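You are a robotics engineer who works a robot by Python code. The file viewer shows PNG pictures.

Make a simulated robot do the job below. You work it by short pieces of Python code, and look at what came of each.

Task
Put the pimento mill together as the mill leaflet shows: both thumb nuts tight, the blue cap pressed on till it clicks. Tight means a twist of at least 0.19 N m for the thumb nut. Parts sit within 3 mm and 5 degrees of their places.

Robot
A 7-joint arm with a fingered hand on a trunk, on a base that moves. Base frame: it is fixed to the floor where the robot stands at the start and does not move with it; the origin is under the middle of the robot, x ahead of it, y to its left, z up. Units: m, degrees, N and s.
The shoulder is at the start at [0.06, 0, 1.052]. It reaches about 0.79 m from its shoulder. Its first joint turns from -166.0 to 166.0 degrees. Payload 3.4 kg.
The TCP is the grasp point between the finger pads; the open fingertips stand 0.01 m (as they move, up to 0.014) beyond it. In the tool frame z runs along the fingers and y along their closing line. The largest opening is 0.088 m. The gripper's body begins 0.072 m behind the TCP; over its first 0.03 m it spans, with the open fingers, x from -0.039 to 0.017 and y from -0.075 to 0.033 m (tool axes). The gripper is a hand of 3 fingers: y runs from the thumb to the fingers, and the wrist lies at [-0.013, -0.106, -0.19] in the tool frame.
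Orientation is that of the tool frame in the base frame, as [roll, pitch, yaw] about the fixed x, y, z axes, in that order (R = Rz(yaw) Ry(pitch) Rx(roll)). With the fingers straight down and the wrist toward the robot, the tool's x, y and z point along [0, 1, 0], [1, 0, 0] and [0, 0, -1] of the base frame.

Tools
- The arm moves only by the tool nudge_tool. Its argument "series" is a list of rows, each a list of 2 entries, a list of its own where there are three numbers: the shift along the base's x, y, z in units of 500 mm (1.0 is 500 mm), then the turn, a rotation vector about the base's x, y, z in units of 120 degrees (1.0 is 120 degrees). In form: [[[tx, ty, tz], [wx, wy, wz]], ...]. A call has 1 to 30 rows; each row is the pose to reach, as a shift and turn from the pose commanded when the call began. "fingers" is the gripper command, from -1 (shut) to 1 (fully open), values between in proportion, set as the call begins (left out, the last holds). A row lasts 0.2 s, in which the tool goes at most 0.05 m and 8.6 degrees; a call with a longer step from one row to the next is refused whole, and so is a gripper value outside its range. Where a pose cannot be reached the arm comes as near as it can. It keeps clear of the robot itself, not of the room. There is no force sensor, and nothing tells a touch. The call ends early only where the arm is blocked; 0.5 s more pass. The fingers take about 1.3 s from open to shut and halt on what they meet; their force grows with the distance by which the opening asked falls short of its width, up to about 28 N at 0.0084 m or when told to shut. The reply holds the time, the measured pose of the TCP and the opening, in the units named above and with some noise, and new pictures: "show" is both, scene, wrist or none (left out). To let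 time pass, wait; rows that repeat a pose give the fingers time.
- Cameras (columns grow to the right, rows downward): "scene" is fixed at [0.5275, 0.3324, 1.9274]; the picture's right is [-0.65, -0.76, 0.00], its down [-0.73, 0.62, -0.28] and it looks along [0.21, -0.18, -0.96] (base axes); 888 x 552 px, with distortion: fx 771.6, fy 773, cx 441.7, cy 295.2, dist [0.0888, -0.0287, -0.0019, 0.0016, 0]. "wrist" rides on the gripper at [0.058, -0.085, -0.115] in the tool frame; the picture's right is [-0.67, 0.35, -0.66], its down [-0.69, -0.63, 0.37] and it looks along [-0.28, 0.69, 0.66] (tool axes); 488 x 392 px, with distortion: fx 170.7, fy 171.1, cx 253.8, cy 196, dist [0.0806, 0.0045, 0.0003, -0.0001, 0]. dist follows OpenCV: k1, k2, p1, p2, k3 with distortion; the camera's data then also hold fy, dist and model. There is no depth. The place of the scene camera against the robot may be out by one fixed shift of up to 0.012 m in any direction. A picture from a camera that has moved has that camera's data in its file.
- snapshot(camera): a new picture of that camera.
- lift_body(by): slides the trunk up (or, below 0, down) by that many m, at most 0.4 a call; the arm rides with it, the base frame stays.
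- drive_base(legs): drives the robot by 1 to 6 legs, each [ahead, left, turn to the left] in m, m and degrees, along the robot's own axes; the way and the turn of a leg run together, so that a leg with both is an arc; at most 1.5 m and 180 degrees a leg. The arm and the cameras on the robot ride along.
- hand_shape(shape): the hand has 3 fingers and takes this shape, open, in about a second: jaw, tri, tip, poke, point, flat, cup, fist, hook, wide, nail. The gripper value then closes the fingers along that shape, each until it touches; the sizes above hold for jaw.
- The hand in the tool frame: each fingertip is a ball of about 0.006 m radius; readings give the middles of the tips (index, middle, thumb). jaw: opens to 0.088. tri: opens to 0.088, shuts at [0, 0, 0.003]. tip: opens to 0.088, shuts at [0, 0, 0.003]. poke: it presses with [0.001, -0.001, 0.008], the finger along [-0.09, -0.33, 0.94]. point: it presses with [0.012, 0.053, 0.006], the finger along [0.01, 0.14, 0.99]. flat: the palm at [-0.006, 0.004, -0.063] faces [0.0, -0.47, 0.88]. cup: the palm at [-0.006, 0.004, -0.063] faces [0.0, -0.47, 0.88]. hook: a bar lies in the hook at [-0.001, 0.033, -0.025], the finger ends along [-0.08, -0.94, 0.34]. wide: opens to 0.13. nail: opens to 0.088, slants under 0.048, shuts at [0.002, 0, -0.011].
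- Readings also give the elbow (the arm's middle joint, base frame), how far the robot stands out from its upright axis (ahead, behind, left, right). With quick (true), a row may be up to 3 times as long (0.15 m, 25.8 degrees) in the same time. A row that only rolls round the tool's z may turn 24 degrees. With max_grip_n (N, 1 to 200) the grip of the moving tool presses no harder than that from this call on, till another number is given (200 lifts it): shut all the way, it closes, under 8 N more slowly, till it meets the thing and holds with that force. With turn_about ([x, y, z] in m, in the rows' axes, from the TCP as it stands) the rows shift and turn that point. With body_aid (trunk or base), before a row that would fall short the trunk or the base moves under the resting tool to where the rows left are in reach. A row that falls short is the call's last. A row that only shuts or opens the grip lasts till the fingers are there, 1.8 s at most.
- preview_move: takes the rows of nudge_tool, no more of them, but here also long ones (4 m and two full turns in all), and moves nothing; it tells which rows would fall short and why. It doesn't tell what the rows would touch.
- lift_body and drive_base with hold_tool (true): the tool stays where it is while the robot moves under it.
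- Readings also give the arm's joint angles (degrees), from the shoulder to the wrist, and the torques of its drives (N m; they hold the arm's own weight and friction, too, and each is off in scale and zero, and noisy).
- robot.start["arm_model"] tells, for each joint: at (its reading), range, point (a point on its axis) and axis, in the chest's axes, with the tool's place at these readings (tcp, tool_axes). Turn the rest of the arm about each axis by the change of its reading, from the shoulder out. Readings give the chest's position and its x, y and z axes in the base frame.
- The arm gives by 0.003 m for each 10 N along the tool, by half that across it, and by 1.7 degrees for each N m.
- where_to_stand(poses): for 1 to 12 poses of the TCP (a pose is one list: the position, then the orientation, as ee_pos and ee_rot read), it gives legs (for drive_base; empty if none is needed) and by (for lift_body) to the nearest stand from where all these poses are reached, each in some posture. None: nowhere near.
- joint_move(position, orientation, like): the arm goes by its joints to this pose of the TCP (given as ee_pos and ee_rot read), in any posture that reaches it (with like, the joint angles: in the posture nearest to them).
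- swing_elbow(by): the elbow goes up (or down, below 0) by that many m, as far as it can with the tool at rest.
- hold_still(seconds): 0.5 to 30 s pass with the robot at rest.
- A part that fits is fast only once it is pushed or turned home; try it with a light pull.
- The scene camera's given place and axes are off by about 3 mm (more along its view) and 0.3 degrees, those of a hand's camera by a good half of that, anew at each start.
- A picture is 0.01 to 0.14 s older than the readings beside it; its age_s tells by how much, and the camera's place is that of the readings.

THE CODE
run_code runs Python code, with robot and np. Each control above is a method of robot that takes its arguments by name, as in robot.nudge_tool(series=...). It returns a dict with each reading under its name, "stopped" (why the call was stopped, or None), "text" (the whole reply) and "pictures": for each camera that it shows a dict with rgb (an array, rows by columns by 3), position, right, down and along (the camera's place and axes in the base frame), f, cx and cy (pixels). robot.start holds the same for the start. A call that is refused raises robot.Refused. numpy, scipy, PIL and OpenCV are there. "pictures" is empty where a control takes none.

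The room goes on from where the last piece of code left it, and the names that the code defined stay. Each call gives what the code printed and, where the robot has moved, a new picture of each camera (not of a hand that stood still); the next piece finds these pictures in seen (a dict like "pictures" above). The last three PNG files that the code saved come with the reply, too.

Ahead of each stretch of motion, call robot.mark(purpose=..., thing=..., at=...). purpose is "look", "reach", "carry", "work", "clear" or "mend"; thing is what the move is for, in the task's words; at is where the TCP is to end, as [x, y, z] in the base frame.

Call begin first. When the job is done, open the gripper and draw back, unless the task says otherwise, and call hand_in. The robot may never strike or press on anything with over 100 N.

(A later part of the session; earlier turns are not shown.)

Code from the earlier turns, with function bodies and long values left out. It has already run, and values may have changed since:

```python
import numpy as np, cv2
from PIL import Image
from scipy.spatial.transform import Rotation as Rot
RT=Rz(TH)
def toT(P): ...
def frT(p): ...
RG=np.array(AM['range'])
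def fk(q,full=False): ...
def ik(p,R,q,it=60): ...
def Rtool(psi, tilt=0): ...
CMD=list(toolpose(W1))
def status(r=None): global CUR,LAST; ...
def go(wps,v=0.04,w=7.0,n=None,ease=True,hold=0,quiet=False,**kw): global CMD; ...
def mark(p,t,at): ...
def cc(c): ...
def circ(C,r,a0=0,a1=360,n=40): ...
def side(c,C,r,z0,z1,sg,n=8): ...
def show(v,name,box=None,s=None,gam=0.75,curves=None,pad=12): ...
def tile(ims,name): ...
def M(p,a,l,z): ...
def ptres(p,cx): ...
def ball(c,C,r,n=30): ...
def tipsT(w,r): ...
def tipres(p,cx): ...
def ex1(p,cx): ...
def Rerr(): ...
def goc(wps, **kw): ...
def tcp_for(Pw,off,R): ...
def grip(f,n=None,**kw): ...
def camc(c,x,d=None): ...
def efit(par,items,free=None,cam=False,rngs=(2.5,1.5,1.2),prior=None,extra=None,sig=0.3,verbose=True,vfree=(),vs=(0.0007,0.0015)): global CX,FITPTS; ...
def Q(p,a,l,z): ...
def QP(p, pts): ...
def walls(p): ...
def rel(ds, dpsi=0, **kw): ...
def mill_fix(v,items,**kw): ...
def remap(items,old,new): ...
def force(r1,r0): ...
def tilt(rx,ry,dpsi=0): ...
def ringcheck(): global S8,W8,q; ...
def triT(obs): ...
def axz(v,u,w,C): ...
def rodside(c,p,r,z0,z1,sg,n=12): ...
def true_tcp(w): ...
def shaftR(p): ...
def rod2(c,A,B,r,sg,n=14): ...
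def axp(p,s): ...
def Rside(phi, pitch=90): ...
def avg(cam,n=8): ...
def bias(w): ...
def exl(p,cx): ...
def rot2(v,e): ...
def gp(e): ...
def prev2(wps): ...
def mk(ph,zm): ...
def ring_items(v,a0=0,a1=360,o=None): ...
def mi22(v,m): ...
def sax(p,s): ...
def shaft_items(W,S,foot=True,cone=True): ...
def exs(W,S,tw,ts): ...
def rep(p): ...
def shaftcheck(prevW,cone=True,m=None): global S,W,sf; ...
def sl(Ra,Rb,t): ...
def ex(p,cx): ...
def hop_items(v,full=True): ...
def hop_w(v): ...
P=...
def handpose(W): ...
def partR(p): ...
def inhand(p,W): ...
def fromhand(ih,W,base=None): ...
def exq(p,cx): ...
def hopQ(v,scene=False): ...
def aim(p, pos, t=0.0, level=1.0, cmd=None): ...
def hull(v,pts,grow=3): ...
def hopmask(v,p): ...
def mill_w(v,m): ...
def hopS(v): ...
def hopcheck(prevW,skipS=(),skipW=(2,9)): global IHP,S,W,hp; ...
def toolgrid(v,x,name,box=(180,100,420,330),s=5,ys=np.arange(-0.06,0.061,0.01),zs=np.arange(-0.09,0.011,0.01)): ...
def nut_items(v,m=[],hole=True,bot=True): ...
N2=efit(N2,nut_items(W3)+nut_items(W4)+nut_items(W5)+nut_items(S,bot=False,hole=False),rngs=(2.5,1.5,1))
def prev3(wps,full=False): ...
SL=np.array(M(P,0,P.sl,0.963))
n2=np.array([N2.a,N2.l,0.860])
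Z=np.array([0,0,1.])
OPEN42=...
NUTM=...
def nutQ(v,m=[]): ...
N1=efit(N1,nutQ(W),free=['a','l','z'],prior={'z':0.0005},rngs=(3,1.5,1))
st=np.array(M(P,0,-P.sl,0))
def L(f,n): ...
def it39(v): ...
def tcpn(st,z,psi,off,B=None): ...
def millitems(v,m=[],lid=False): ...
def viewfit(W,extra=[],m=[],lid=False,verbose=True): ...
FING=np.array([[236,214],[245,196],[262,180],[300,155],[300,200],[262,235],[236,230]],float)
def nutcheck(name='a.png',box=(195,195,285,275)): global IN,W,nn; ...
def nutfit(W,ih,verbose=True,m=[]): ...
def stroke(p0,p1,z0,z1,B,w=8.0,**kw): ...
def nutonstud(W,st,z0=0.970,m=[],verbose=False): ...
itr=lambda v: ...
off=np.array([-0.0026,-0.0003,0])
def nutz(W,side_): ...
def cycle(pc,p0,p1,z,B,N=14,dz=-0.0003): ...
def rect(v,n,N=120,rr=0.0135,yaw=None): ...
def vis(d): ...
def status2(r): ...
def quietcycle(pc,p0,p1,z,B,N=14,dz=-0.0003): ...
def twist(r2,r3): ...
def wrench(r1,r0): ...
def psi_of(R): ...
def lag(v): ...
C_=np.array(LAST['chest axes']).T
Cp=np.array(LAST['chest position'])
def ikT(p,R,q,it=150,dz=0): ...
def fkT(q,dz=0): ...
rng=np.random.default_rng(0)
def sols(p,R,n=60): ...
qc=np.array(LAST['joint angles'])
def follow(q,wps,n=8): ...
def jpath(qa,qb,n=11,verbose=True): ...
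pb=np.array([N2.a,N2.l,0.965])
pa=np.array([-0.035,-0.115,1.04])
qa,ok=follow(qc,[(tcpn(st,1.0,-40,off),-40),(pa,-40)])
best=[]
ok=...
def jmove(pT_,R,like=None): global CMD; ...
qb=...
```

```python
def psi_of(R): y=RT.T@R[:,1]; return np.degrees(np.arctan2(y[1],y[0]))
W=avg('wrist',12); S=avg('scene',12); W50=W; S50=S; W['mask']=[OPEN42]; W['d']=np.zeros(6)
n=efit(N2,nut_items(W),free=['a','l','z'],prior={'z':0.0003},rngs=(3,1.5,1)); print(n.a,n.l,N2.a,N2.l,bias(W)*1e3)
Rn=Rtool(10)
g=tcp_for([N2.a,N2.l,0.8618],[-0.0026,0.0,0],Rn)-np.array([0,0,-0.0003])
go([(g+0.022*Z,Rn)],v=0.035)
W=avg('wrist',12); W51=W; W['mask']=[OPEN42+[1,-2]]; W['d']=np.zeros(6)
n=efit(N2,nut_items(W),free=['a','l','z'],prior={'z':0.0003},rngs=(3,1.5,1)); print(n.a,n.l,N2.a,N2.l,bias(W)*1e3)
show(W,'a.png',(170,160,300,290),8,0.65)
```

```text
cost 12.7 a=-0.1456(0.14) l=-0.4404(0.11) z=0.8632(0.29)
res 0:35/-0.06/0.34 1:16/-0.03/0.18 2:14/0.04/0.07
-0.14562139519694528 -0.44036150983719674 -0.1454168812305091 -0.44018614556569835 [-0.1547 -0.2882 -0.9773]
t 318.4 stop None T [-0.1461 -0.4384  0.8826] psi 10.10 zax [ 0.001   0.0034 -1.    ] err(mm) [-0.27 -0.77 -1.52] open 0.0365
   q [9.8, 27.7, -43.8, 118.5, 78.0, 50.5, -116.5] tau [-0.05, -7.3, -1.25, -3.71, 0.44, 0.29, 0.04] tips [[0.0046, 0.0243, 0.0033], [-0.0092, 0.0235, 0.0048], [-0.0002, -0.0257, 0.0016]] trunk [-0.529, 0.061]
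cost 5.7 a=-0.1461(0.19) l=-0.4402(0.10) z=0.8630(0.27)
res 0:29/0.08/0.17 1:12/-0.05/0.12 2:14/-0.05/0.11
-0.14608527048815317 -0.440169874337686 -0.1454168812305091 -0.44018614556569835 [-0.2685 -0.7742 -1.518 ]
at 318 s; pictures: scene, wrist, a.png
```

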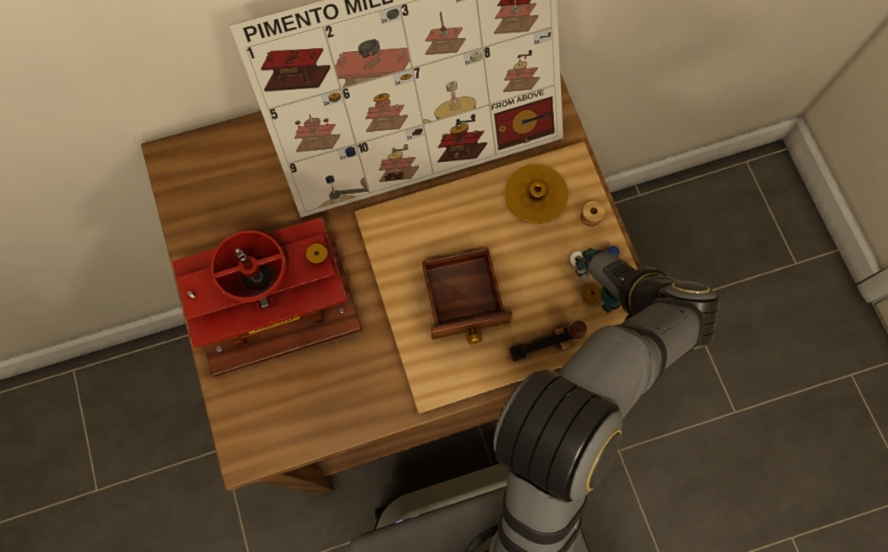

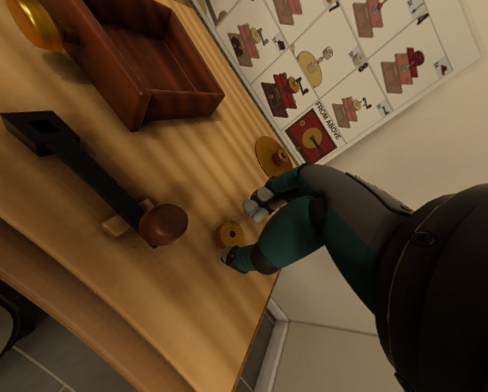

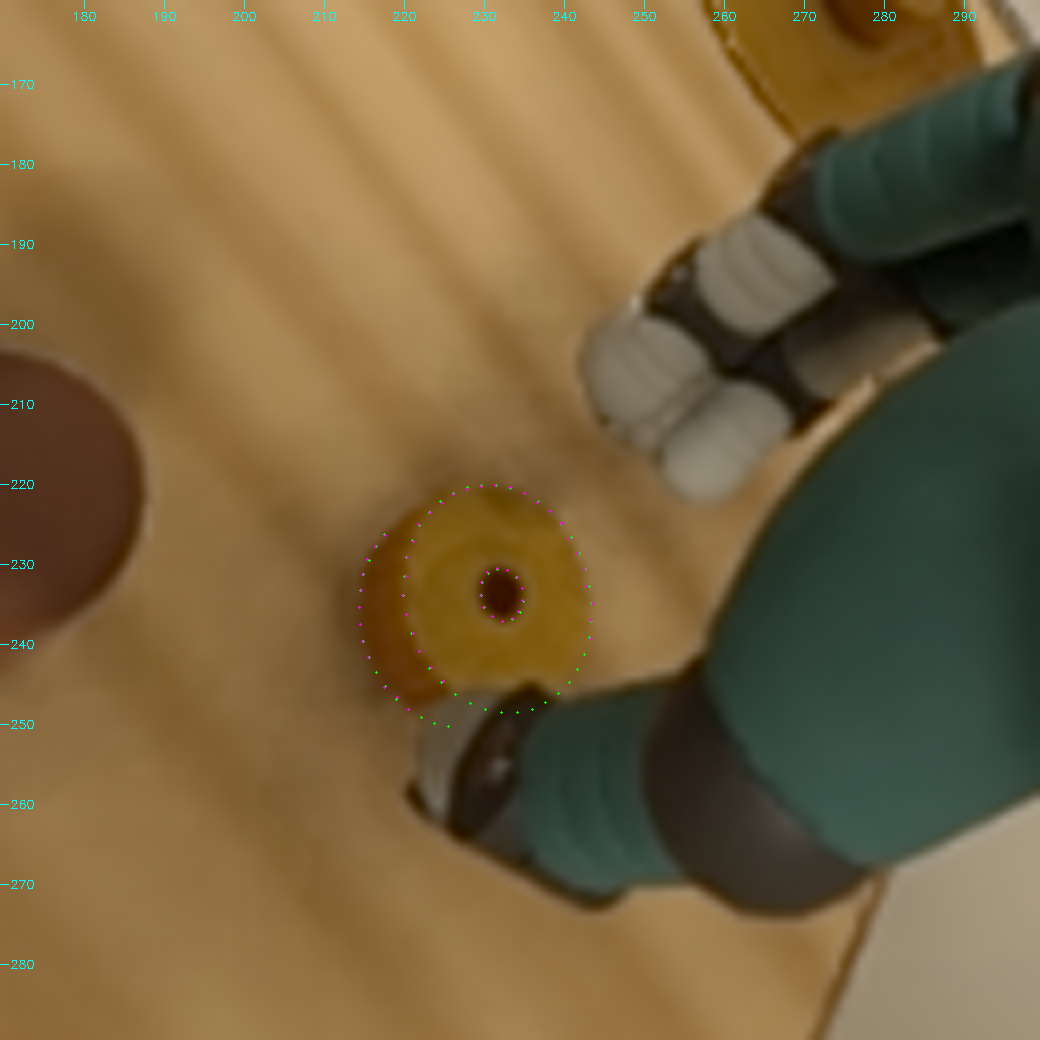

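```python
g=tcp_for([-0.1457,-0.4402,0.8616],[-0.0026,0.0,0],Rn)-np.array([-0.0002,-0.0006,-0.0012])
go([(g,Rn)],v=0.015)
grip(-1,8)
W=avg('wrist',8); W52=W; W['mask']=[NUTM]; W['d']=np.zeros(6)
N1.update(a=-0.1457,l=-0.4402,z=0.863,rx=0,ry=0,t=0)
N1=efit(N1,nutQ(W),free=['a','l','z'],prior={'z':0.0003},rngs=(3,1.5,1))
IN=inhand(N1,W); print('in hand',IN[0]*1e3)
a=show(W,None,(205,195,285,275),10,0.6)
off=np.array([IN[0][0],IN[0][1],0]); st=np.array(M(P,0,P.sl,0))
p1=tcp_for(st+0.987*Z,off,46)
wp=[(g+0.035*Z,Rn),([-0.14,-0.39,0.955],12),([-0.13,-0.15,1.01],25),([-0.11,0.05,1.02],40),([-0.03,0.088,1.008],46),(p1,46)]
print(prev3(wp+[(tcp_for(st+0.967*Z,off,ps),ps) for ps in(46,20,0,-20,-38,-20,0,20,46,20,0,-38,0,46,0,-38)]))
Image.fromarray(a).save('a.png')
```

```text
t 319.2 stop None T [-0.1455 -0.4374  0.862 ] psi 10.25 zax [ 0.0007  0.0023 -1.    ] err(mm) [ 0.48 -0.36 -0.8 ] open 0.0365
   q [11.6, 30.8, -41.5, 118.9, 82.3, 49.9, -120.7] tau [0.32, -7.87, -1.31, -3.46, 0.39, 0.26, 0.03] tips [[0.0046, 0.0243, 0.0033], [-0.0092, 0.0235, 0.0048], [-0.0002, -0.0257, 0.0016]] trunk [-0.529, 0.061]
t 320.9 stop None T [-0.1456 -0.4373  0.8619] psi 10.22 zax [ 0.0009  0.0022 -1.    ] err(mm) [ 0.31 -0.27 -0.88] open 0.0217
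   q [11.7, 30.8, -41.5, 118.9, 82.4, 49.9, -120.8] tau [-0.39, -8.4, -1.3, -3.93, 0.37, 0.36, 0.08] tips [[0.0052, 0.0152, 0.0031], [-0.0093, 0.0166, 0.0027], [-0.0002, -0.0181, 0.0025]] trunk [-0.529, 0.061]
cost 8.9 a=-0.1457(0.25) l=-0.4403(0.12) z=0.8630(0.28)
res 0:27/-0.01/0.31 1:8/0.09/0.13 2:16/-0.08/0.11
in hand [-2.904  -0.6241 -1.0573]
every row is in reach
at 321 s; pictures: scene, wrist, a.png
```

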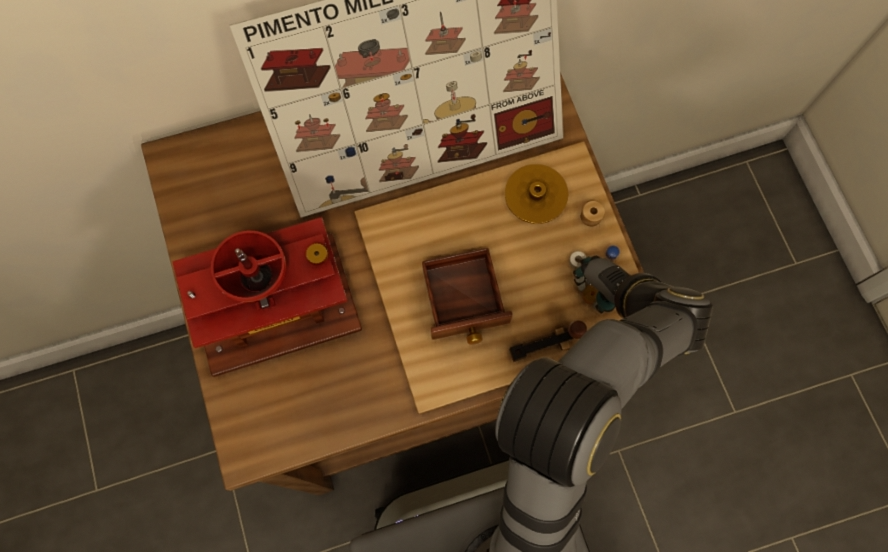

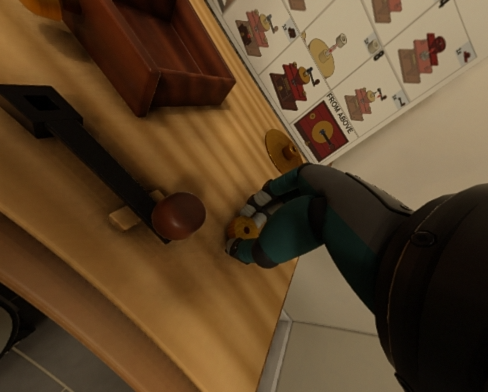

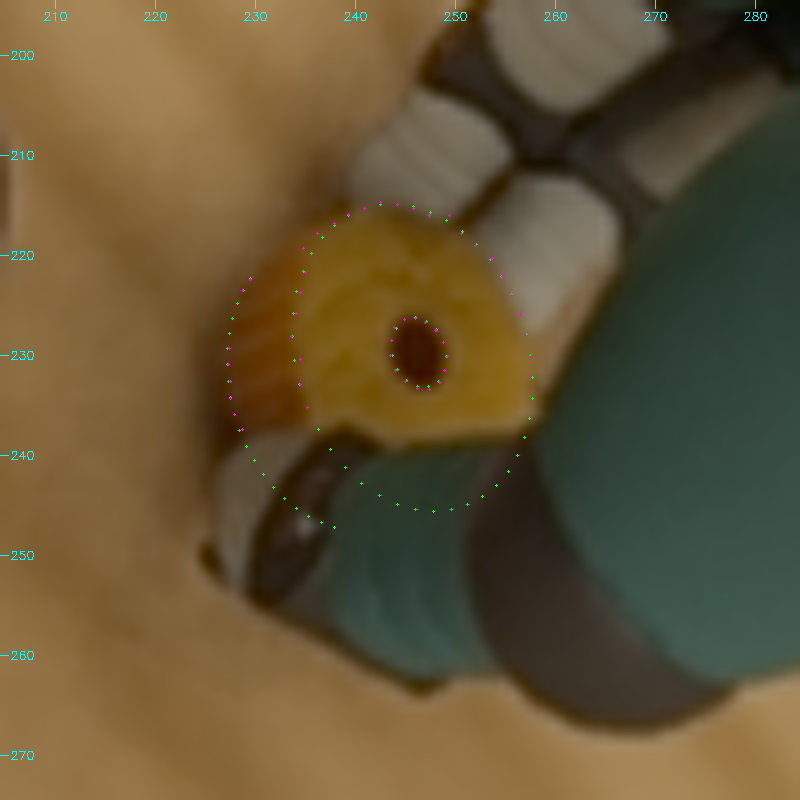

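```python
mark('carry','thumb nut',st+0.968*Z)
go(wp,v=0.045)
W=avg('wrist',10); S=avg('scene',8); W53=W; W['mask']=[NUTM,FING]; W['d']=np.zeros(6)
n0=fromhand(IN,W,N1)
viewfit(W,m=[hull(W,[circ((n0.a,n0.l,z),0.0135) for z in(n0.z,n0.z-0.011)])])
a=show(W,None,(100,120,330,360),4,0.65)
W['mask']=[NUTM]
nn,IN=nutfit(W,IN); print('in hand',IN[0]*1e3,np.degrees([nn.rx,nn.ry]),'nut-stud',(np.array([nn.a,nn.l,nn.z])-st)*1e3,'bias',bias(W)*1e3)
sx,sy=st[:2]
b=show(W,None,(205,205,275,265),12,0.65,curves=[circ((sx,sy,0.9533),0.003,0,360,12),side(cc(W),(sx,sy,0),0.003,0.953,0.9635,1),side(cc(W),(sx,sy,0),0.003,0.953,0.9635,-1),QP(nn,circ((0,0,0),nn.r))])
tile([a,b],'a.png')
```

```text
t 325.9 stop None T [-0.0106  0.0895  0.9863] psi 45.86 zax [-0.      0.0031 -1.    ] err(mm) [-0.76  1.15 -0.71] open 0.0204
   q [-19.5, 28.6, 9.9, 85.1, 13.2, 32.0, -28.2] tau [-0.08, -11.76, 1.19, -5.78, 0.25, -0.32, 0.01] tips [[0.0052, 0.0152, 0.0031], [-0.0084, 0.0162, 0.0042], [-0.0002, -0.0181, 0.0025]] trunk [-0.529, 0.061]
cost 9.3 
res 0:1/0.05/0.00 1:10/0.01/0.12 2:24/0.03/0.42 4:17/0.01/0.17
  view d (T, mm, mrad) [ 0.39 -0.84 -0.74] [-0.03 -0.21  0.33]
cost 6.6 a=-0.0084(0.42) l=0.0860(0.15) z=0.9863(0.49) rx=-0.0198(19.17) ry=0.0287(10.67)
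res 0:24/0.02/0.22 1:7/0.28/0.35 2:16/-0.08/0.05
in hand [-3.1811 -0.7183 -0.7665] [-1.1342  1.6438] nut-stud [ -0.2425   0.0417 986.3149] bias [-0.3705  0.308  -1.4436]
at 326 s; pictures: scene, wrist, a.png
```

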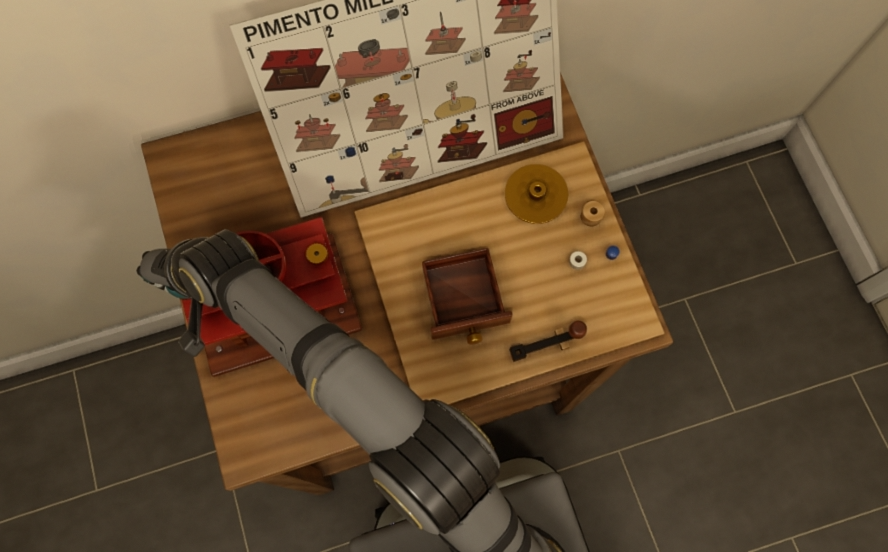

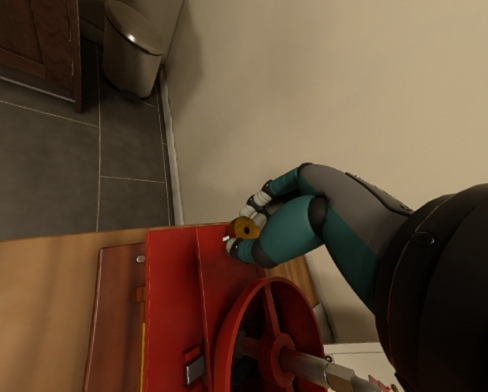

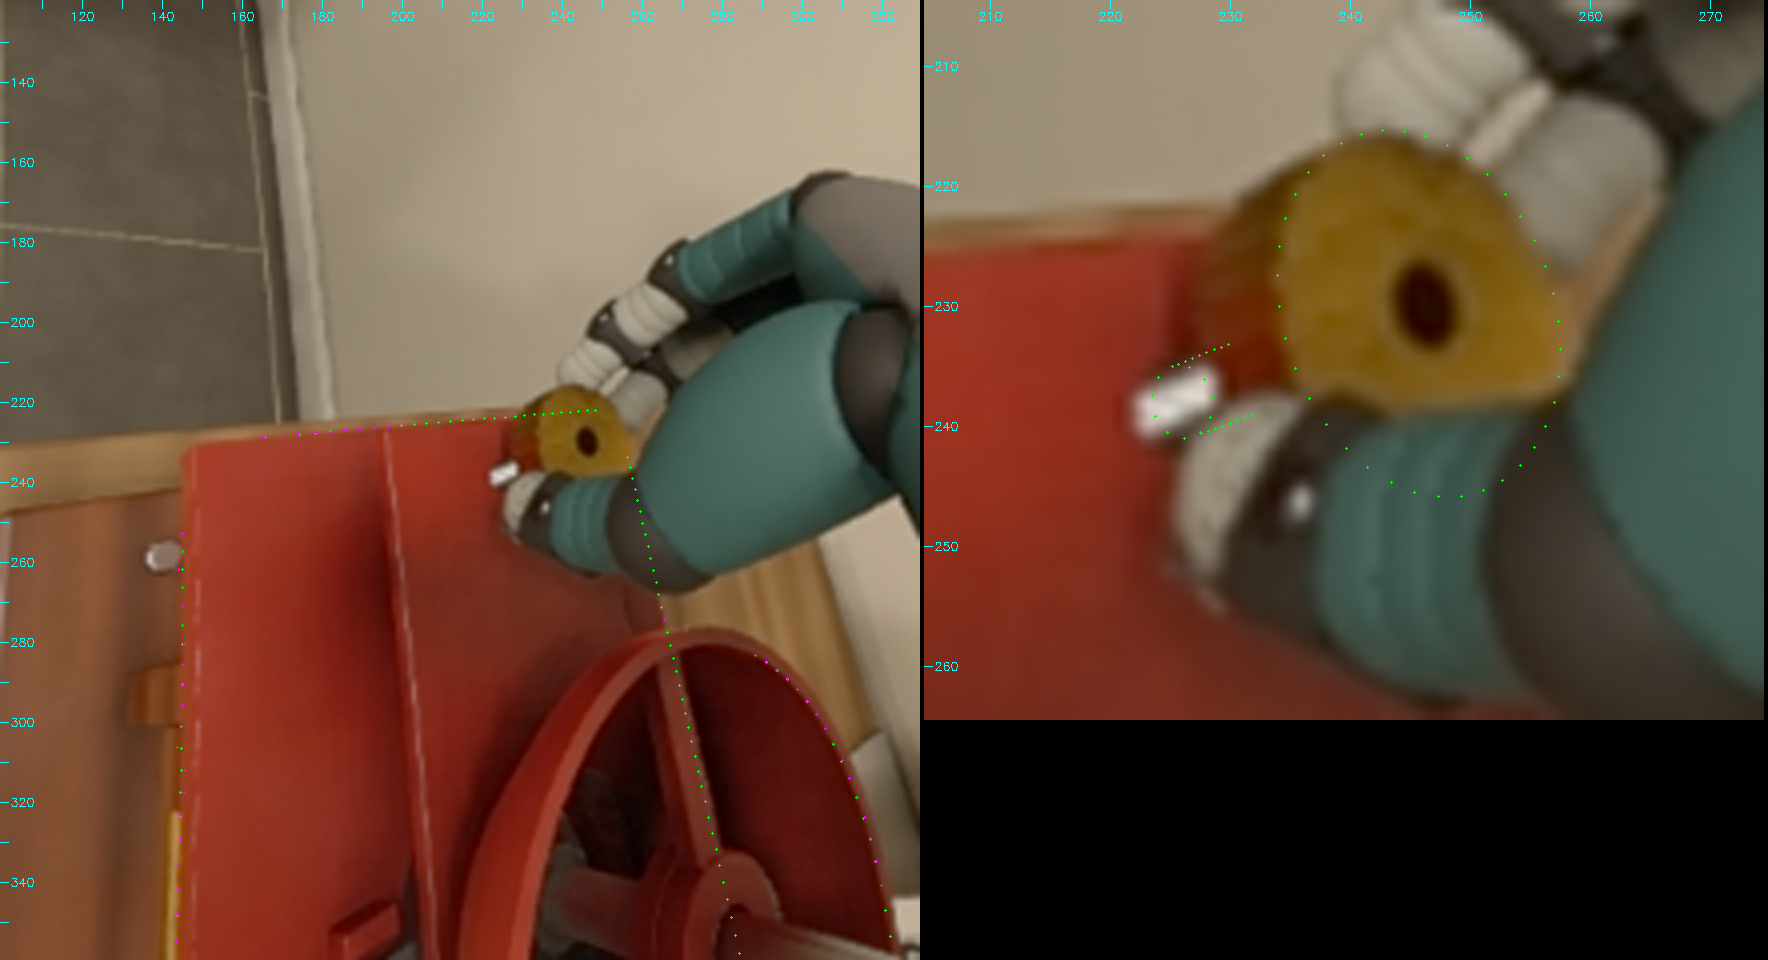

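```python
BL={46:bias(W)}; RFREE=LAST
rel([[0.0002,0,-0.003],[0.0002,0,-0.0115]],v=0.003)
a=nutcheck(None)
if nn.z<0.9762:
    rel([[0,0,-0.0045]],v=0.002); b=nutcheck(None); tile([a,b],'a.png')
else: Image.fromarray(a).save('a.png')
```

```text
t 327.6 stop None T [-0.01    0.0889  0.9752] psi 45.91 zax [-0.0016  0.0022 -1.    ] err(mm) [-0.35  0.48 -0.29] open 0.0204
   q [-19.3, 29.5, 10.2, 85.9, 13.4, 30.4, -28.8] tau [-0.64, -11.09, 0.99, -5.89, 0.1, -0.33, 0.1] tips [[0.0052, 0.0152, 0.0031], [-0.0084, 0.0162, 0.0042], [-0.0002, -0.0181, 0.0025]] trunk [-0.529, 0.061]
   moved(mm) [  0.61  -0.66 -11.08]
in hand [-3.24 -0.65 -0.71] tilt [-1.7  1.3] nut-stud [ -0.02   0.2  975.14] bias [-0.45  0.46 -1.07] F [-1.4 -1.3  1.4]
t 328.4 stop None T [-0.0097  0.0891  0.972 ] psi 45.89 zax [-0.0011  0.0035 -1.    ] err(mm) [-0.11  0.67  0.99] open 0.0203
   q [-19.2, 29.8, 10.4, 86.2, 13.5, 29.9, -29.1] tau [0.14, -10.44, 1.48, -5.06, 0.2, -0.49, -0.03] tips [[0.0052, 0.0152, 0.0031], [-0.009, 0.0149, 0.0033], [-0.0002, -0.0181, 0.0025]] trunk [-0.529, 0.061]
   moved(mm) [ 0.24  0.19 -3.23]
in hand [-3.29 -0.81 -0.66] tilt [-1.2 -0. ] nut-stud [ -0.06  -0.15 972.04] bias [-0.4   0.26  0.4 ] F [-1.2 -0.9  2.7]
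at 328 s; pictures: scene, wrist, a.png
```

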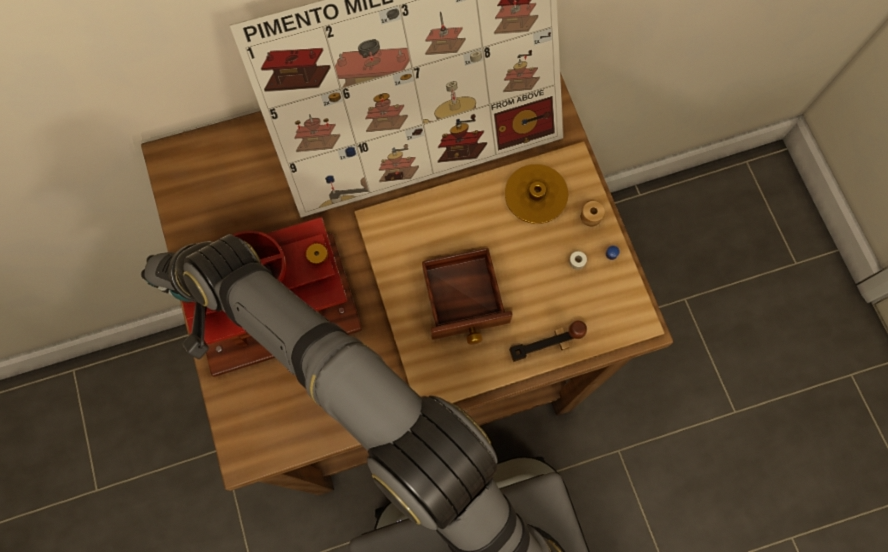

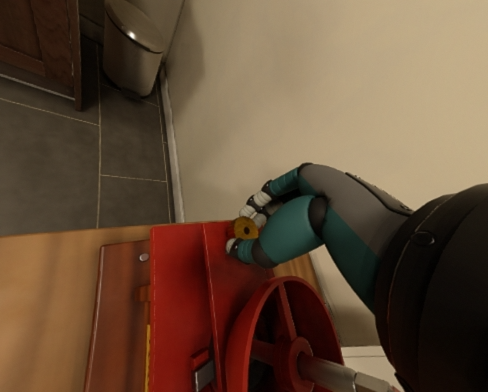

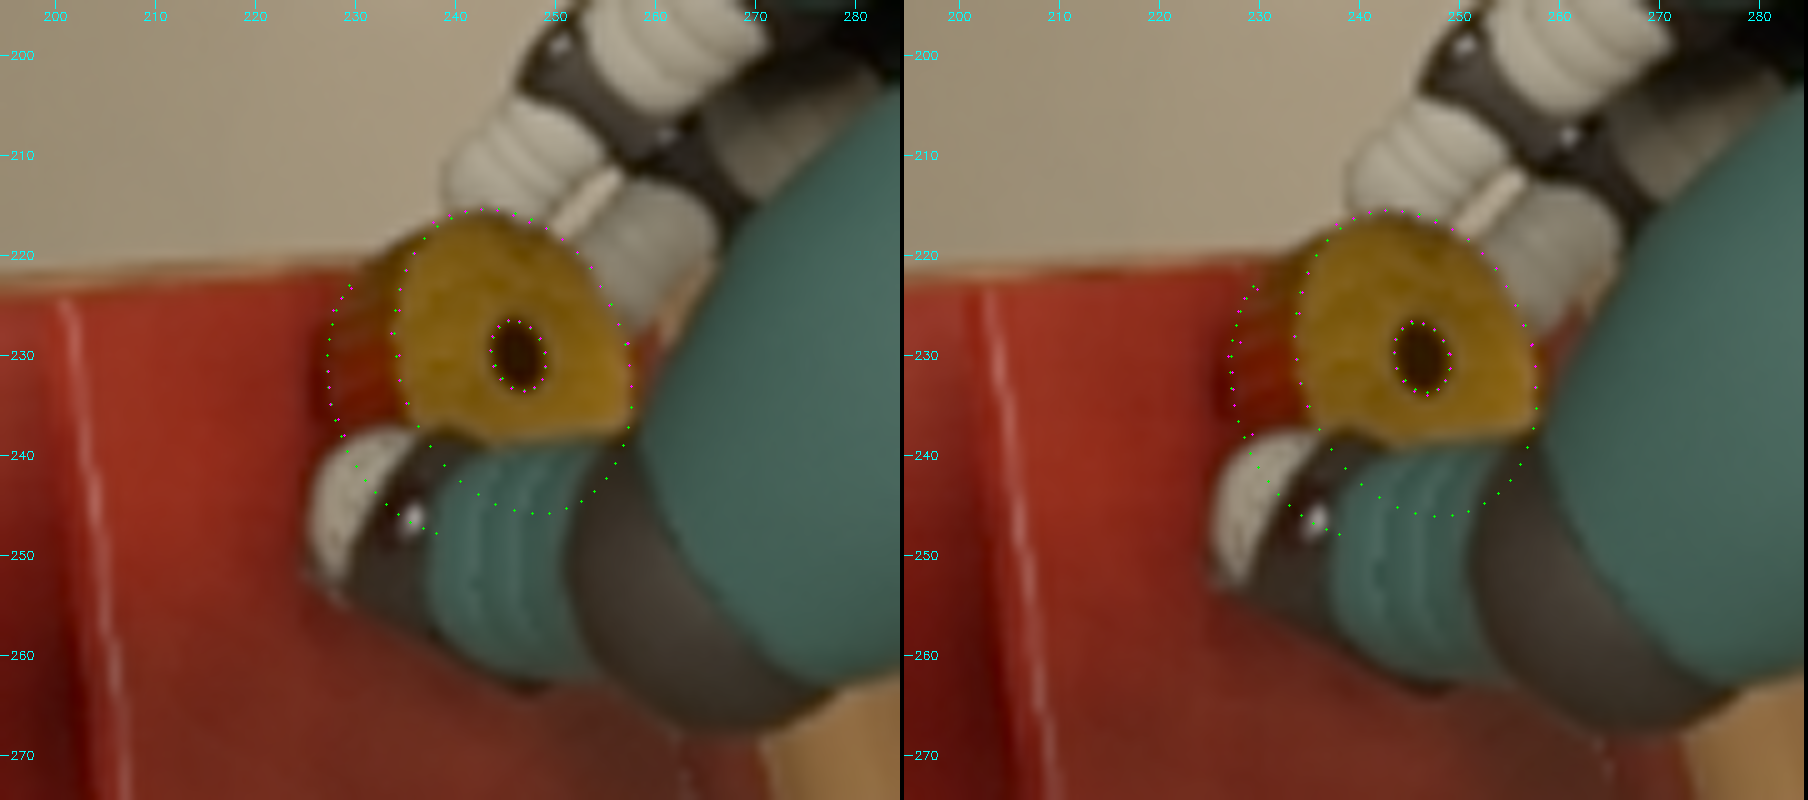

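```python
off=np.array([-0.00325,-0.00075,0]); BL={46:np.array([-0.0004,0.00035,-0.0009]),-40:np.array([-0.0004,0.00035,-0.0009])}
print(toT(CMD[0]),tcpn(st,0.9701,46,off,BL))
mark('work','thumb nut',tcpn(st,0.969,-40,off))
r3=stroke(46,-40,0.9693,0.9688,BL)
W=avg('wrist',10); S=avg('scene',6); W54=W
def nutzL(W,verbose=False):
    W['mask']=[NUTM,FING]; W['d']=np.zeros(6)
    viewfit(W,m=[hull(W,[circ((st[0],st[1],z),0.0135) for z in(0.972,0.957)])],verbose=verbose)
    a=show(W,None,(40,140,310,380),4,0.65)
    W['mask']=[NUTM]
    n=nutonstud(W,st)
    print('  nut z %.4f'%n.z,np.round((np.array([n.a,n.l])-st[:2])*1e3,2),'in hand',np.round(inhand(n,W)[0]*1e3,2),'bias',np.round(bias(W)*1e3,2),'lag %.2f'%lag(W)[2])
    return n,a
n,a=nutzL(W,True)
tile([a,show(W,None,(205,175,295,275),9,0.6)],'a.png')
```

```text
[-0.0096  0.0884  0.971 ] [-0.0096  0.0884  0.971 ]
t 331.4 stop None T [-0.0054  0.0867  0.9702] psi -39.81 zax [ 0.0004 -0.0017 -1.    ] err(mm) [-0.24 -0.83  0.51] open 0.0215
   q [-63.7, 51.2, -40.5, 61.0, -6.2, 66.9, 79.7] tau [0.99, -10.82, -2.98, -3.99, -0.37, -0.17, 0.16] tips [[0.0049, 0.0147, 0.0033], [-0.009, 0.0149, 0.0033], [0.0006, -0.0179, 0.0016]] trunk [-0.529, 0.061]
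cost 21.6 
res 0:15/0.02/0.17 1:29/-0.04/0.37 2:47/-0.01/0.29
  view d (T, mm, mrad) [0.3  1.61 0.03] [-0.24  0.61 -1.11]
  nut z 0.9713 [0.35 0.14] in hand [-3.54 -0.65 -1.1 ] bias [0.05 0.78 0.53] lag 0.13
at 331 s; pictures: scene, wrist, a.png
```

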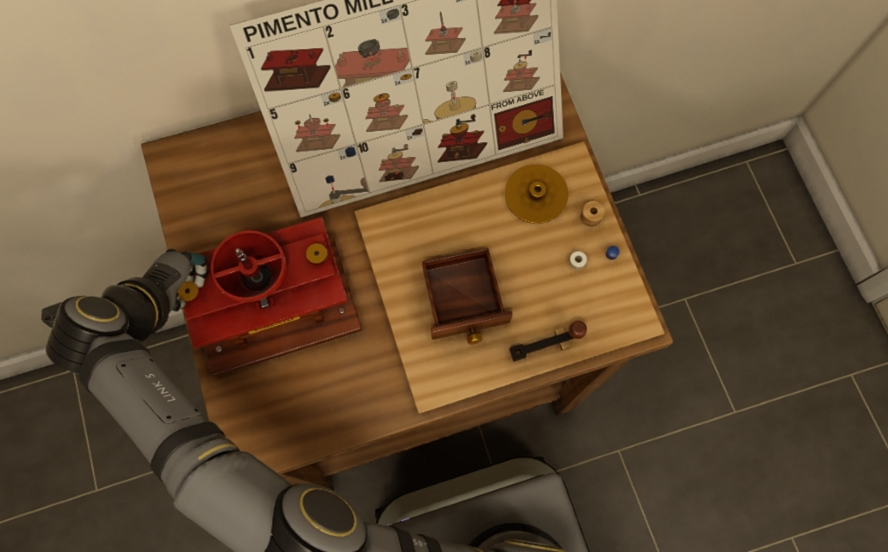

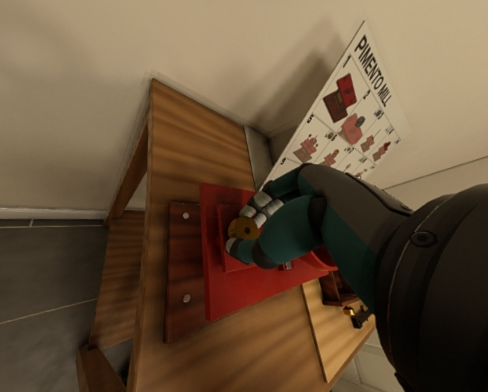

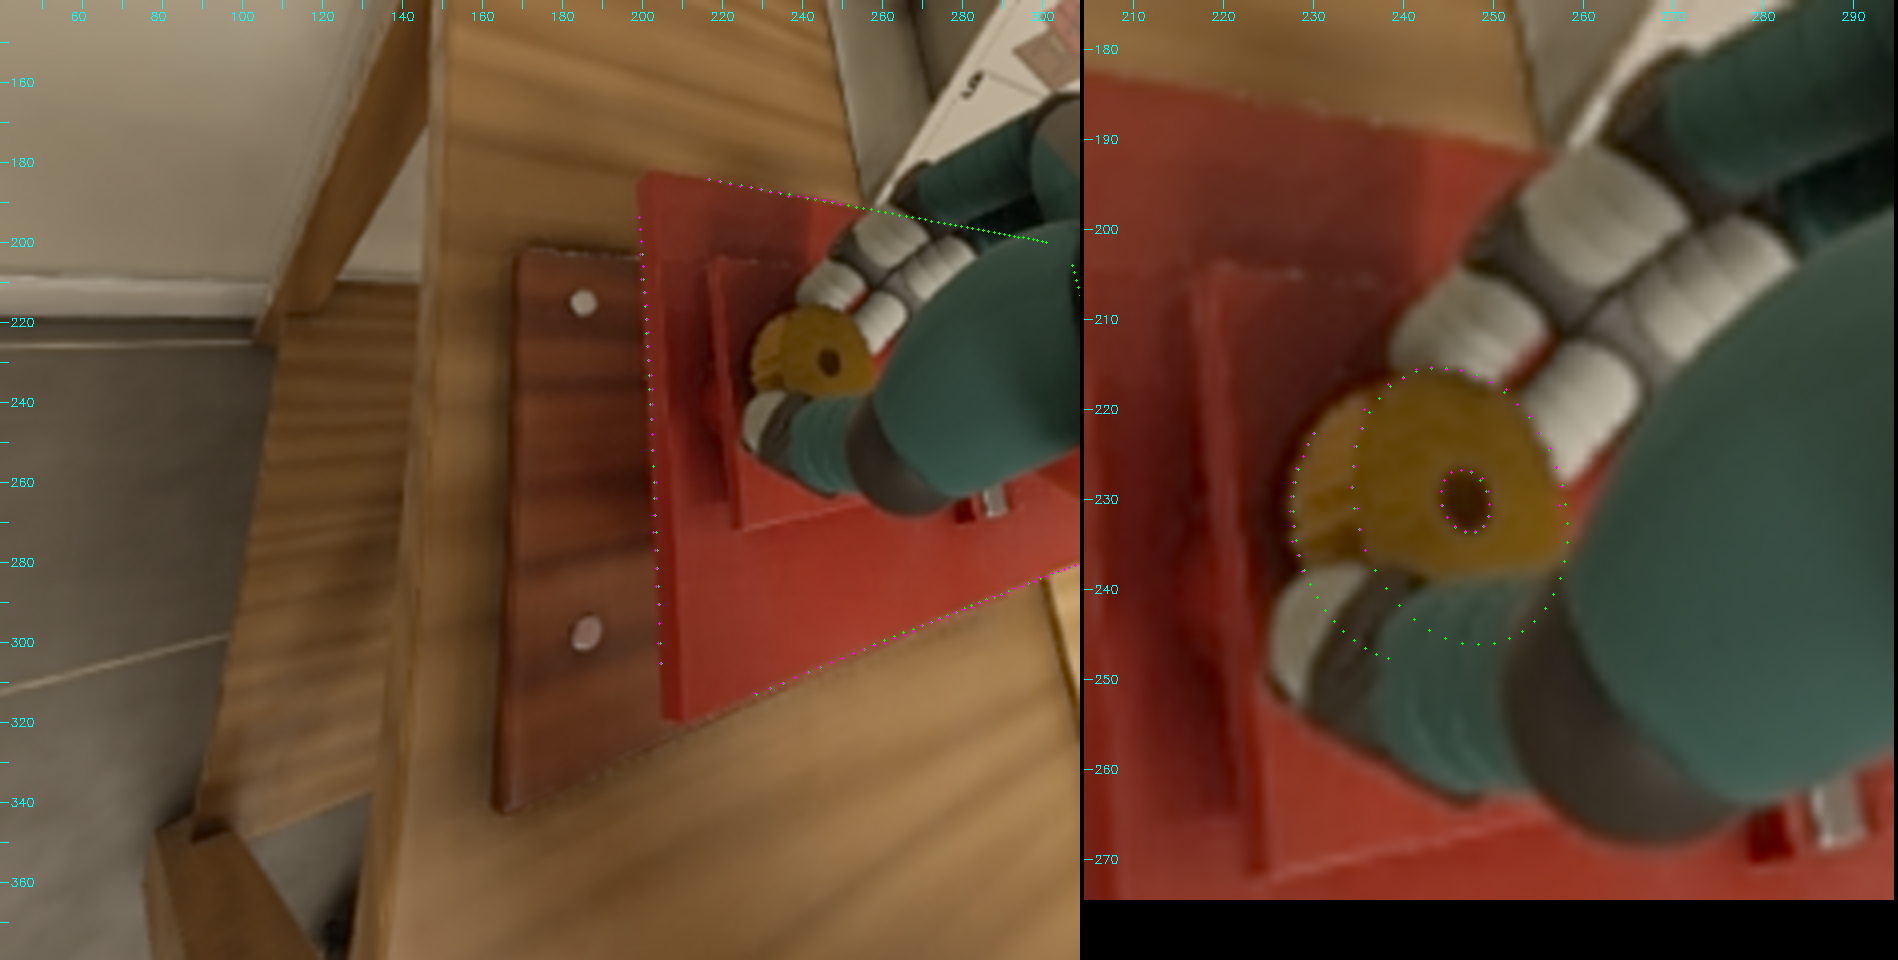

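```python
import io,contextlib
off=np.array([-0.0028,-0.0002,0])
def cyc(pc,p0,p1,z,B,N=14,dz=-0.0003):
    with contextlib.redirect_stdout(io.StringIO()) as f:
        r0=grip(-0.17); r1=stroke(pc,p0,z,z,B,w=8.3); r2=grip(-1,N); r3=stroke(p0,p1,z,z+dz,B,w=8.3)
    t=f.getvalue(); bad='short' in t or any(r['stopped'] for r in(r0,r1,r2,r3))
    if bad: print(t)
    return (r0,r1,r2,r3),bad
def rlag(r): return psi_of(Rot.from_euler('xyz',r['ee_rot'],degrees=True).as_matrix())
zl=[n.z]; CL=[]; ns=1
for k in range(5):
    c,bad=cyc(-40,50,-40,0.9712-0.003-0.00025*(ns-1),BL); CL.append(c); ns+=1
    W=avg('wrist',8); n,a=nutzL(W); zl.append(n.z)
    F,Mm,sd=wrench(c[3],c[0])
    print(ns,'t',c[3]['time_s'],'psi',np.round([rlag(r) for r in c],1),'twist',twist(*c[2:]),np.round(F,1),np.round(Mm,2),'startF',np.round(wrench(c[2],c[1])[0],1),'q',c[1]['joint angles'][:3],c[3]['joint angles'][:3])
    if bad or lag(W)[2]>0.5: break
```

```text
nut z 0.9711 [0.35 0.15] in hand [-3.16 -0.35 -3.06] bias [ 0.29  0.69 -0.72] lag 0.23
2 t 340.3 psi [-39.7  49.8  49.8 -39.7] twist -0.2 [-1.3  2.5 -0.1] [ 0.01 -0.19  0.16] startF [-1.  -0.2 -0.9] q [-15.1, 30.8, 14.9] [-64.6, 51.0, -41.5]
  nut z 0.9711 [0.25 0.11] in hand [-3.31 -0.16 -3.02] bias [ 0.14  0.87 -0.51] lag 0.09
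3 t 349.1 psi [-39.6  49.9  49.9 -39.7] twist 0.95 [-1.3  1.   0.1] [ 0.02 -0.04  0.13] startF [-1.1 -0.9 -0.3] q [-15.4, 31.0, 14.5] [-63.7, 51.0, -39.9]
  nut z 0.9708 [0.29 0.17] in hand [-3.4  -0.03 -2.57] bias [ 0.16  1.08 -0.04] lag -0.13
4 t 358.5 psi [-39.7  50.   50.  -40.2] twist 0.5 [-4.  -1.2 -0.7] [ 0.08 -0.03  0.13] startF [-1.9 -1.1 -0.3] q [-15.3, 31.1, 14.5] [-63.9, 51.4, -40.4]
  nut z 0.9705 [0.33 0.14] in hand [-3.43 -0.2  -2.58] bias [ 0.35  0.97 -0.15] lag -0.17
5 t 367.7 psi [-40.   50.2  50.2 -40.2] twist -0.75 [-3.3 -1.  -0.3] [ 0.03 -0.16  0.13] startF [ 1.  -0.  -0.9] q [-15.5, 31.0, 14.2] [-64.1, 51.4, -40.8]
  nut z 0.9701 [0.29 0.12] in hand [-4.11 -1.23 -2.69] bias [ 1.51  0.82 -0.37] lag 0.14
6 t 376.6 psi [-40.1  49.8  49.8 -39.9] twist 1.75 [-1.1  1.1  1.3] [ 0.07 -0.11  0.22] startF [0.4 2.5 0.2] q [-16.9, 30.8, 12.5] [-64.5, 51.8, -42.1]
at 377 s; pictures: scene, wrist
```

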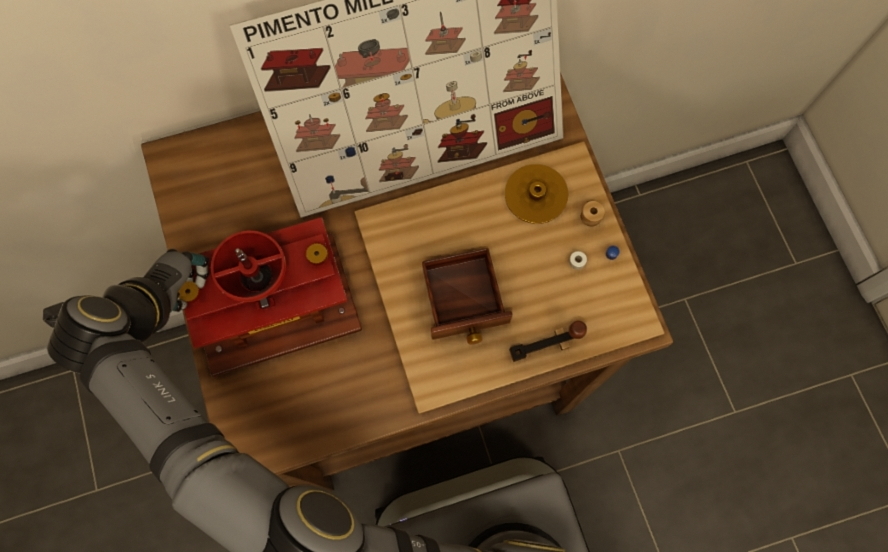

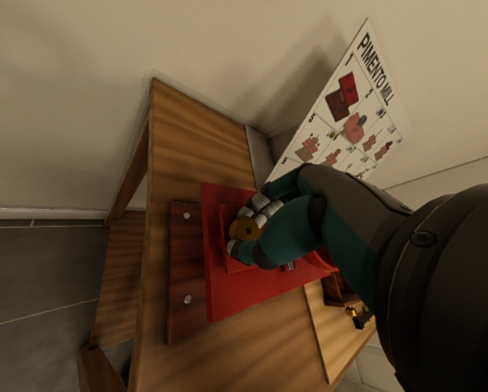

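```python
for k in range(8):
    c,bad=cyc(-40,50,-40,0.9712-0.003-0.00025*(ns-1),BL); CL.append(c); ns+=1
    W=avg('wrist',8); n,a=nutzL(W); zl.append(n.z)
    F,Mm,sd=wrench(c[3],c[0])
    print(ns,'t',c[3]['time_s'],'psi',np.round([rlag(r) for r in c],1),'twist',twist(*c[2:]),np.round(F,1),np.round(Mm,2))
    if bad or lag(W)[2]>0.5 or n.z<0.9683: break
```

```text
nut z 0.9700 [0.15 0.08] in hand [-3.51 -0.51 -3.45] bias [ 0.44  0.79 -0.96] lag 0.20
7 t 385.7 psi [-39.9  49.8  49.8 -39.7] twist 2.45 [-1.5  1.7  0.3] [ 0.02 -0.06  0.06]
  nut z 0.9696 [0.3  0.16] in hand [-3.83 -0.07 -3.15] bias [ 0.48  1.38 -0.81] lag -0.26
8 t 394.7 psi [-39.7  49.8  49.8 -40.3] twist -0.3 [-1.7  1.5 -1.8] [-0.    0.12 -0.02]
  nut z 0.9695 [0.27 0.17] in hand [-3.89 -0.47 -3.65] bias [ 0.8   1.18 -1.14] lag 0.06
9 t 403.4 psi [-40.2  49.8  49.8 -40. ] twist 0.25 [0.1 3.7 0.4] [-0.02 -0.04  0.07]
  nut z 0.9692 [0.28 0.12] in hand [-3.74 -0.46 -3.29] bias [ 0.68  1.04 -0.84] lag 0.05
10 t 412.5 psi [-39.9  49.8  49.8 -39.9] twist 0.05 [-0.1  3.4  1.1] [ 0.02 -0.08  0.11]
  nut z 0.9689 [0.19 0.1 ] in hand [-2.8  -0.7  -3.24] bias [ 0.17  0.15 -0.85] lag 0.16
11 t 421.3 psi [-39.8  49.7  49.7 -39.7] twist 0.75 [-2.  -0.3  0.4] [-0.06 -0.1   0.06]
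  nut z 0.9692 [0.25 0.14] in hand [-3.65 -0.82 -3.96] bias [ 0.87  0.76 -1.04] lag 0.06
12 t 430.2 psi [-39.7  49.8  49.9 -39.9] twist 0.3 [-1.6  1.2  0.8] [ 0.03 -0.13  0.15]
  nut z 0.9686 [0.31 0.14] in hand [-3.25 -0.61 -3.49] bias [ 0.5   0.57 -0.98] lag 0.12
13 t 439.3 psi [-39.9  50.1  50.1 -39.7] twist -1.1 [-1.4  0.5 -1.8] [ 0.03 -0.12  0.03]
  nut z 0.9684 [0.24 0.11] in hand [-3.33 -0.48 -3.91] bias [ 0.4   0.68 -1.27] lag 0.00
14 t 448.5 psi [-39.7  49.8  49.8 -40. ] twist 1.8 [-1.6  0.5  0. ] [-0.04 -0.07  0.06]
at 449 s; pictures: scene, wrist
```

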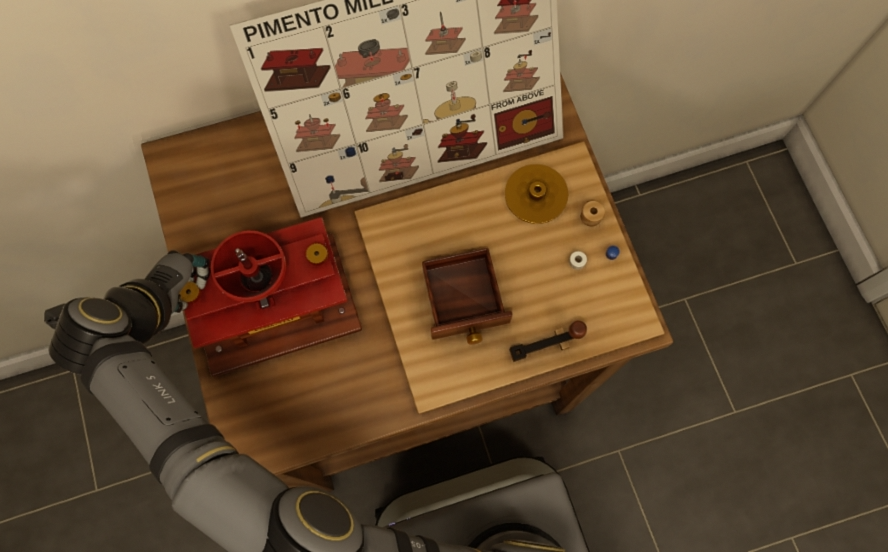

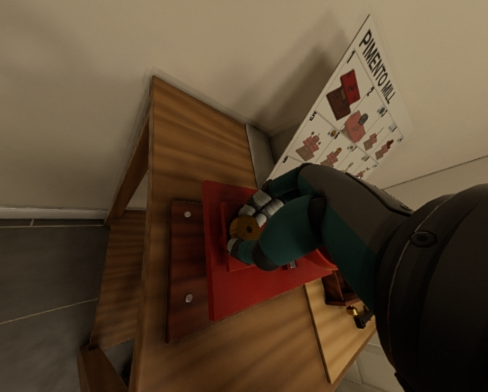

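```python
done=False
for k in range(2):
    c,bad=cyc(-40,50,-40,0.9712-0.003-0.00025*(ns-1)+0.0003,BL,N=18); CL.append(c); ns+=1
    W=avg('wrist',8); n,a=nutzL(W); zl.append(n.z)
    F,Mm,sd=wrench(c[3],c[0])
    print(ns,'t',c[3]['time_s'],'psi',np.round([rlag(r) for r in c],1),'twist',twist(*c[2:]),np.round(F,1),np.round(Mm,2))
    if bad or lag(W)[2]>0.5: done=True; break
show(W,'a.png',(205,175,295,275),9,0.6)
```

```text
nut z 0.9679 [0.32 0.18] in hand [-3.86 -0.66 -3.45] bias [ 0.95  1.06 -1.36] lag 0.06
15 t 457.3 psi [-40.1  50.1  50.2 -39.9] twist -0.25 [-1.2  2.5  1.4] [ 0.09 -0.09  0.12]
  nut z 0.9680 [0.25 0.1 ] in hand [-2.85 -0.79 -3.17] bias [ 0.34  0.12 -0.75] lag 0.20
16 t 466.5 psi [-39.8  50.   50.  -39.8] twist 0.0 [-1.2  1.   1.8] [-0.03 -0.16  0.13]
at 467 s; pictures: scene, wrist, a.png
```

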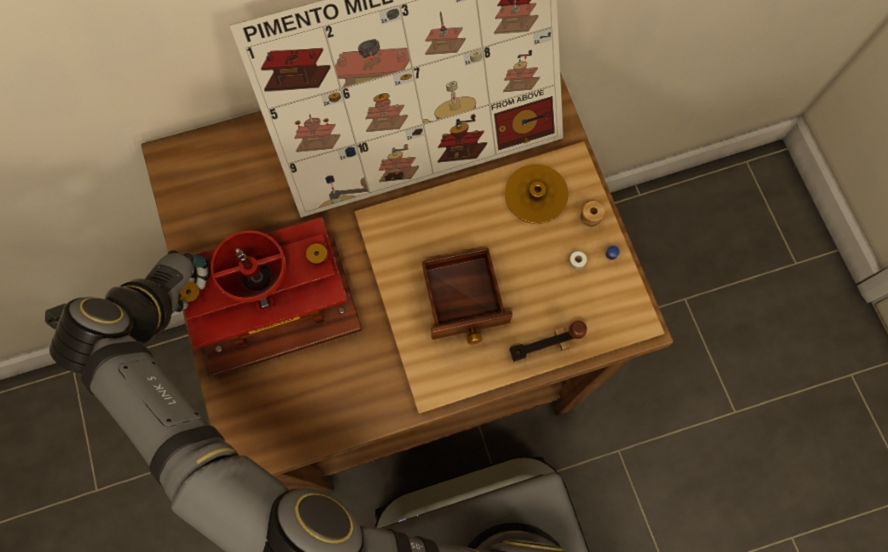

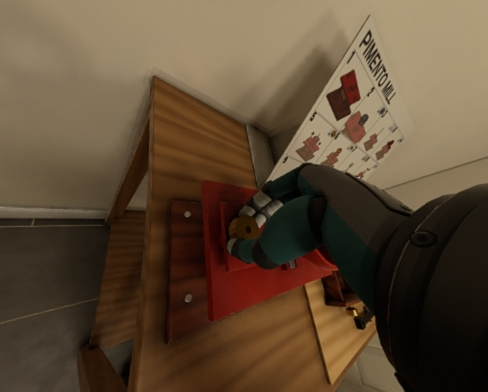

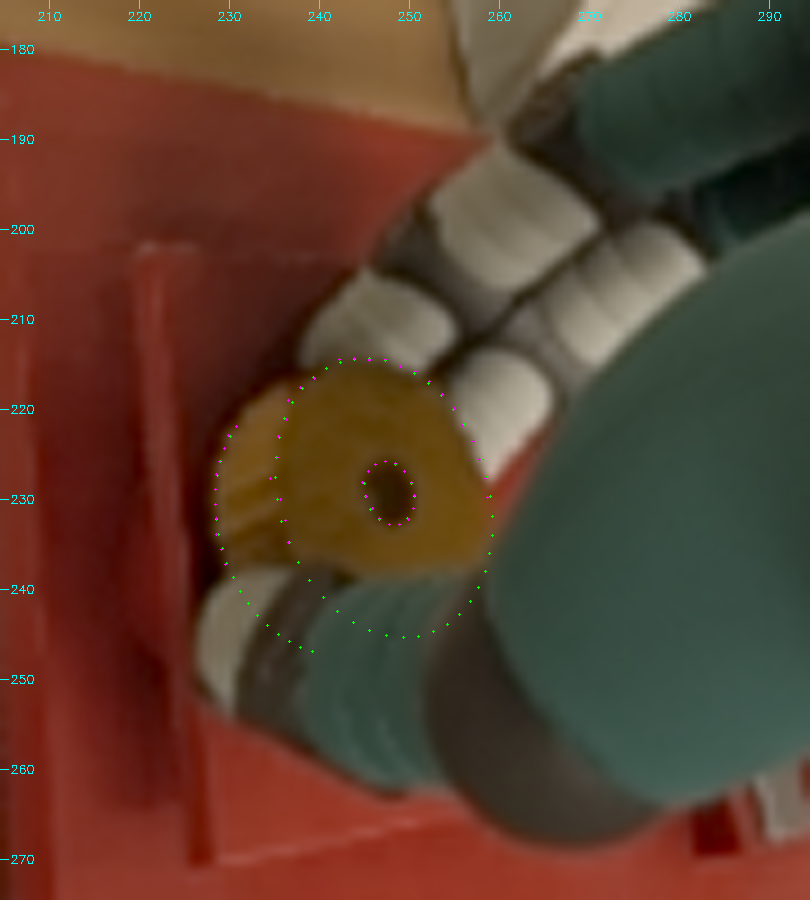

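```python
def finish(pc,z,B,N=24,steps=(20,-10,-40)):
    with contextlib.redirect_stdout(io.StringIO()) as f:
        r0=grip(-0.17); r1=stroke(pc,50,z,z,B,w=8.3); r2=grip(-1,N)
    p=50
    for q in steps:
        with contextlib.redirect_stdout(io.StringIO()) as f: r3=stroke(p,q,z,z,B,w=7)
        p=q; lg=rlag(r3)-q; tw=twist(r2,r3)
        print('psi',q,'lag %.2f'%lg,'twist',tw,'open',r3['opening'],r3['fingertips'],r3['joint torques'],r3['stopped'])
        if lg>0.55 or (lg>0.4 and tw>1.5) or tw>3: return p,True,(r0,r1,r2,r3)
    return p,False,(r0,r1,r2,r3)
pc,done,c=finish(-40,0.9648,BL)
W=avg('wrist',10); n,a=nutzL(W); print(done)
tile([a,show(W,None,(205,175,295,275),9,0.6)],'a.png')
```

```text
psi 20 lag 0.30 twist -1.1 open 0.0196 [[0.0055, 0.0143, 0.0037], [-0.0104, 0.0152, 0.0032], [0.0007, -0.0168, 0.0021]] [0.1, -11.33, -1.47, -6.02, -0.15, -0.48, 0.08] None
psi -10 lag 0.00 twist 0.2 open 0.0181 [[0.0055, 0.0143, 0.0037], [-0.0104, 0.0152, 0.0032], [-0.0006, -0.0168, 0.003]] [0.7, -11.36, -4.39, -5.89, -0.63, -0.12, 0.11] None
psi -40 lag 0.30 twist -2.05 open 0.0177 [[0.0045, 0.013, 0.0033], [-0.0097, 0.015, 0.0029], [0.0015, -0.0157, 0.0022]] [1.81, -12.64, -4.56, -3.63, -0.9, 1.32, 0.01] None
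  nut z 0.9673 [0.45 0.21] in hand [-5.41 -0.51 -3.28] bias [ 1.96  2.37 -1.63] lag 0.17
False
at 478 s; pictures: scene, wrist, a.png
```

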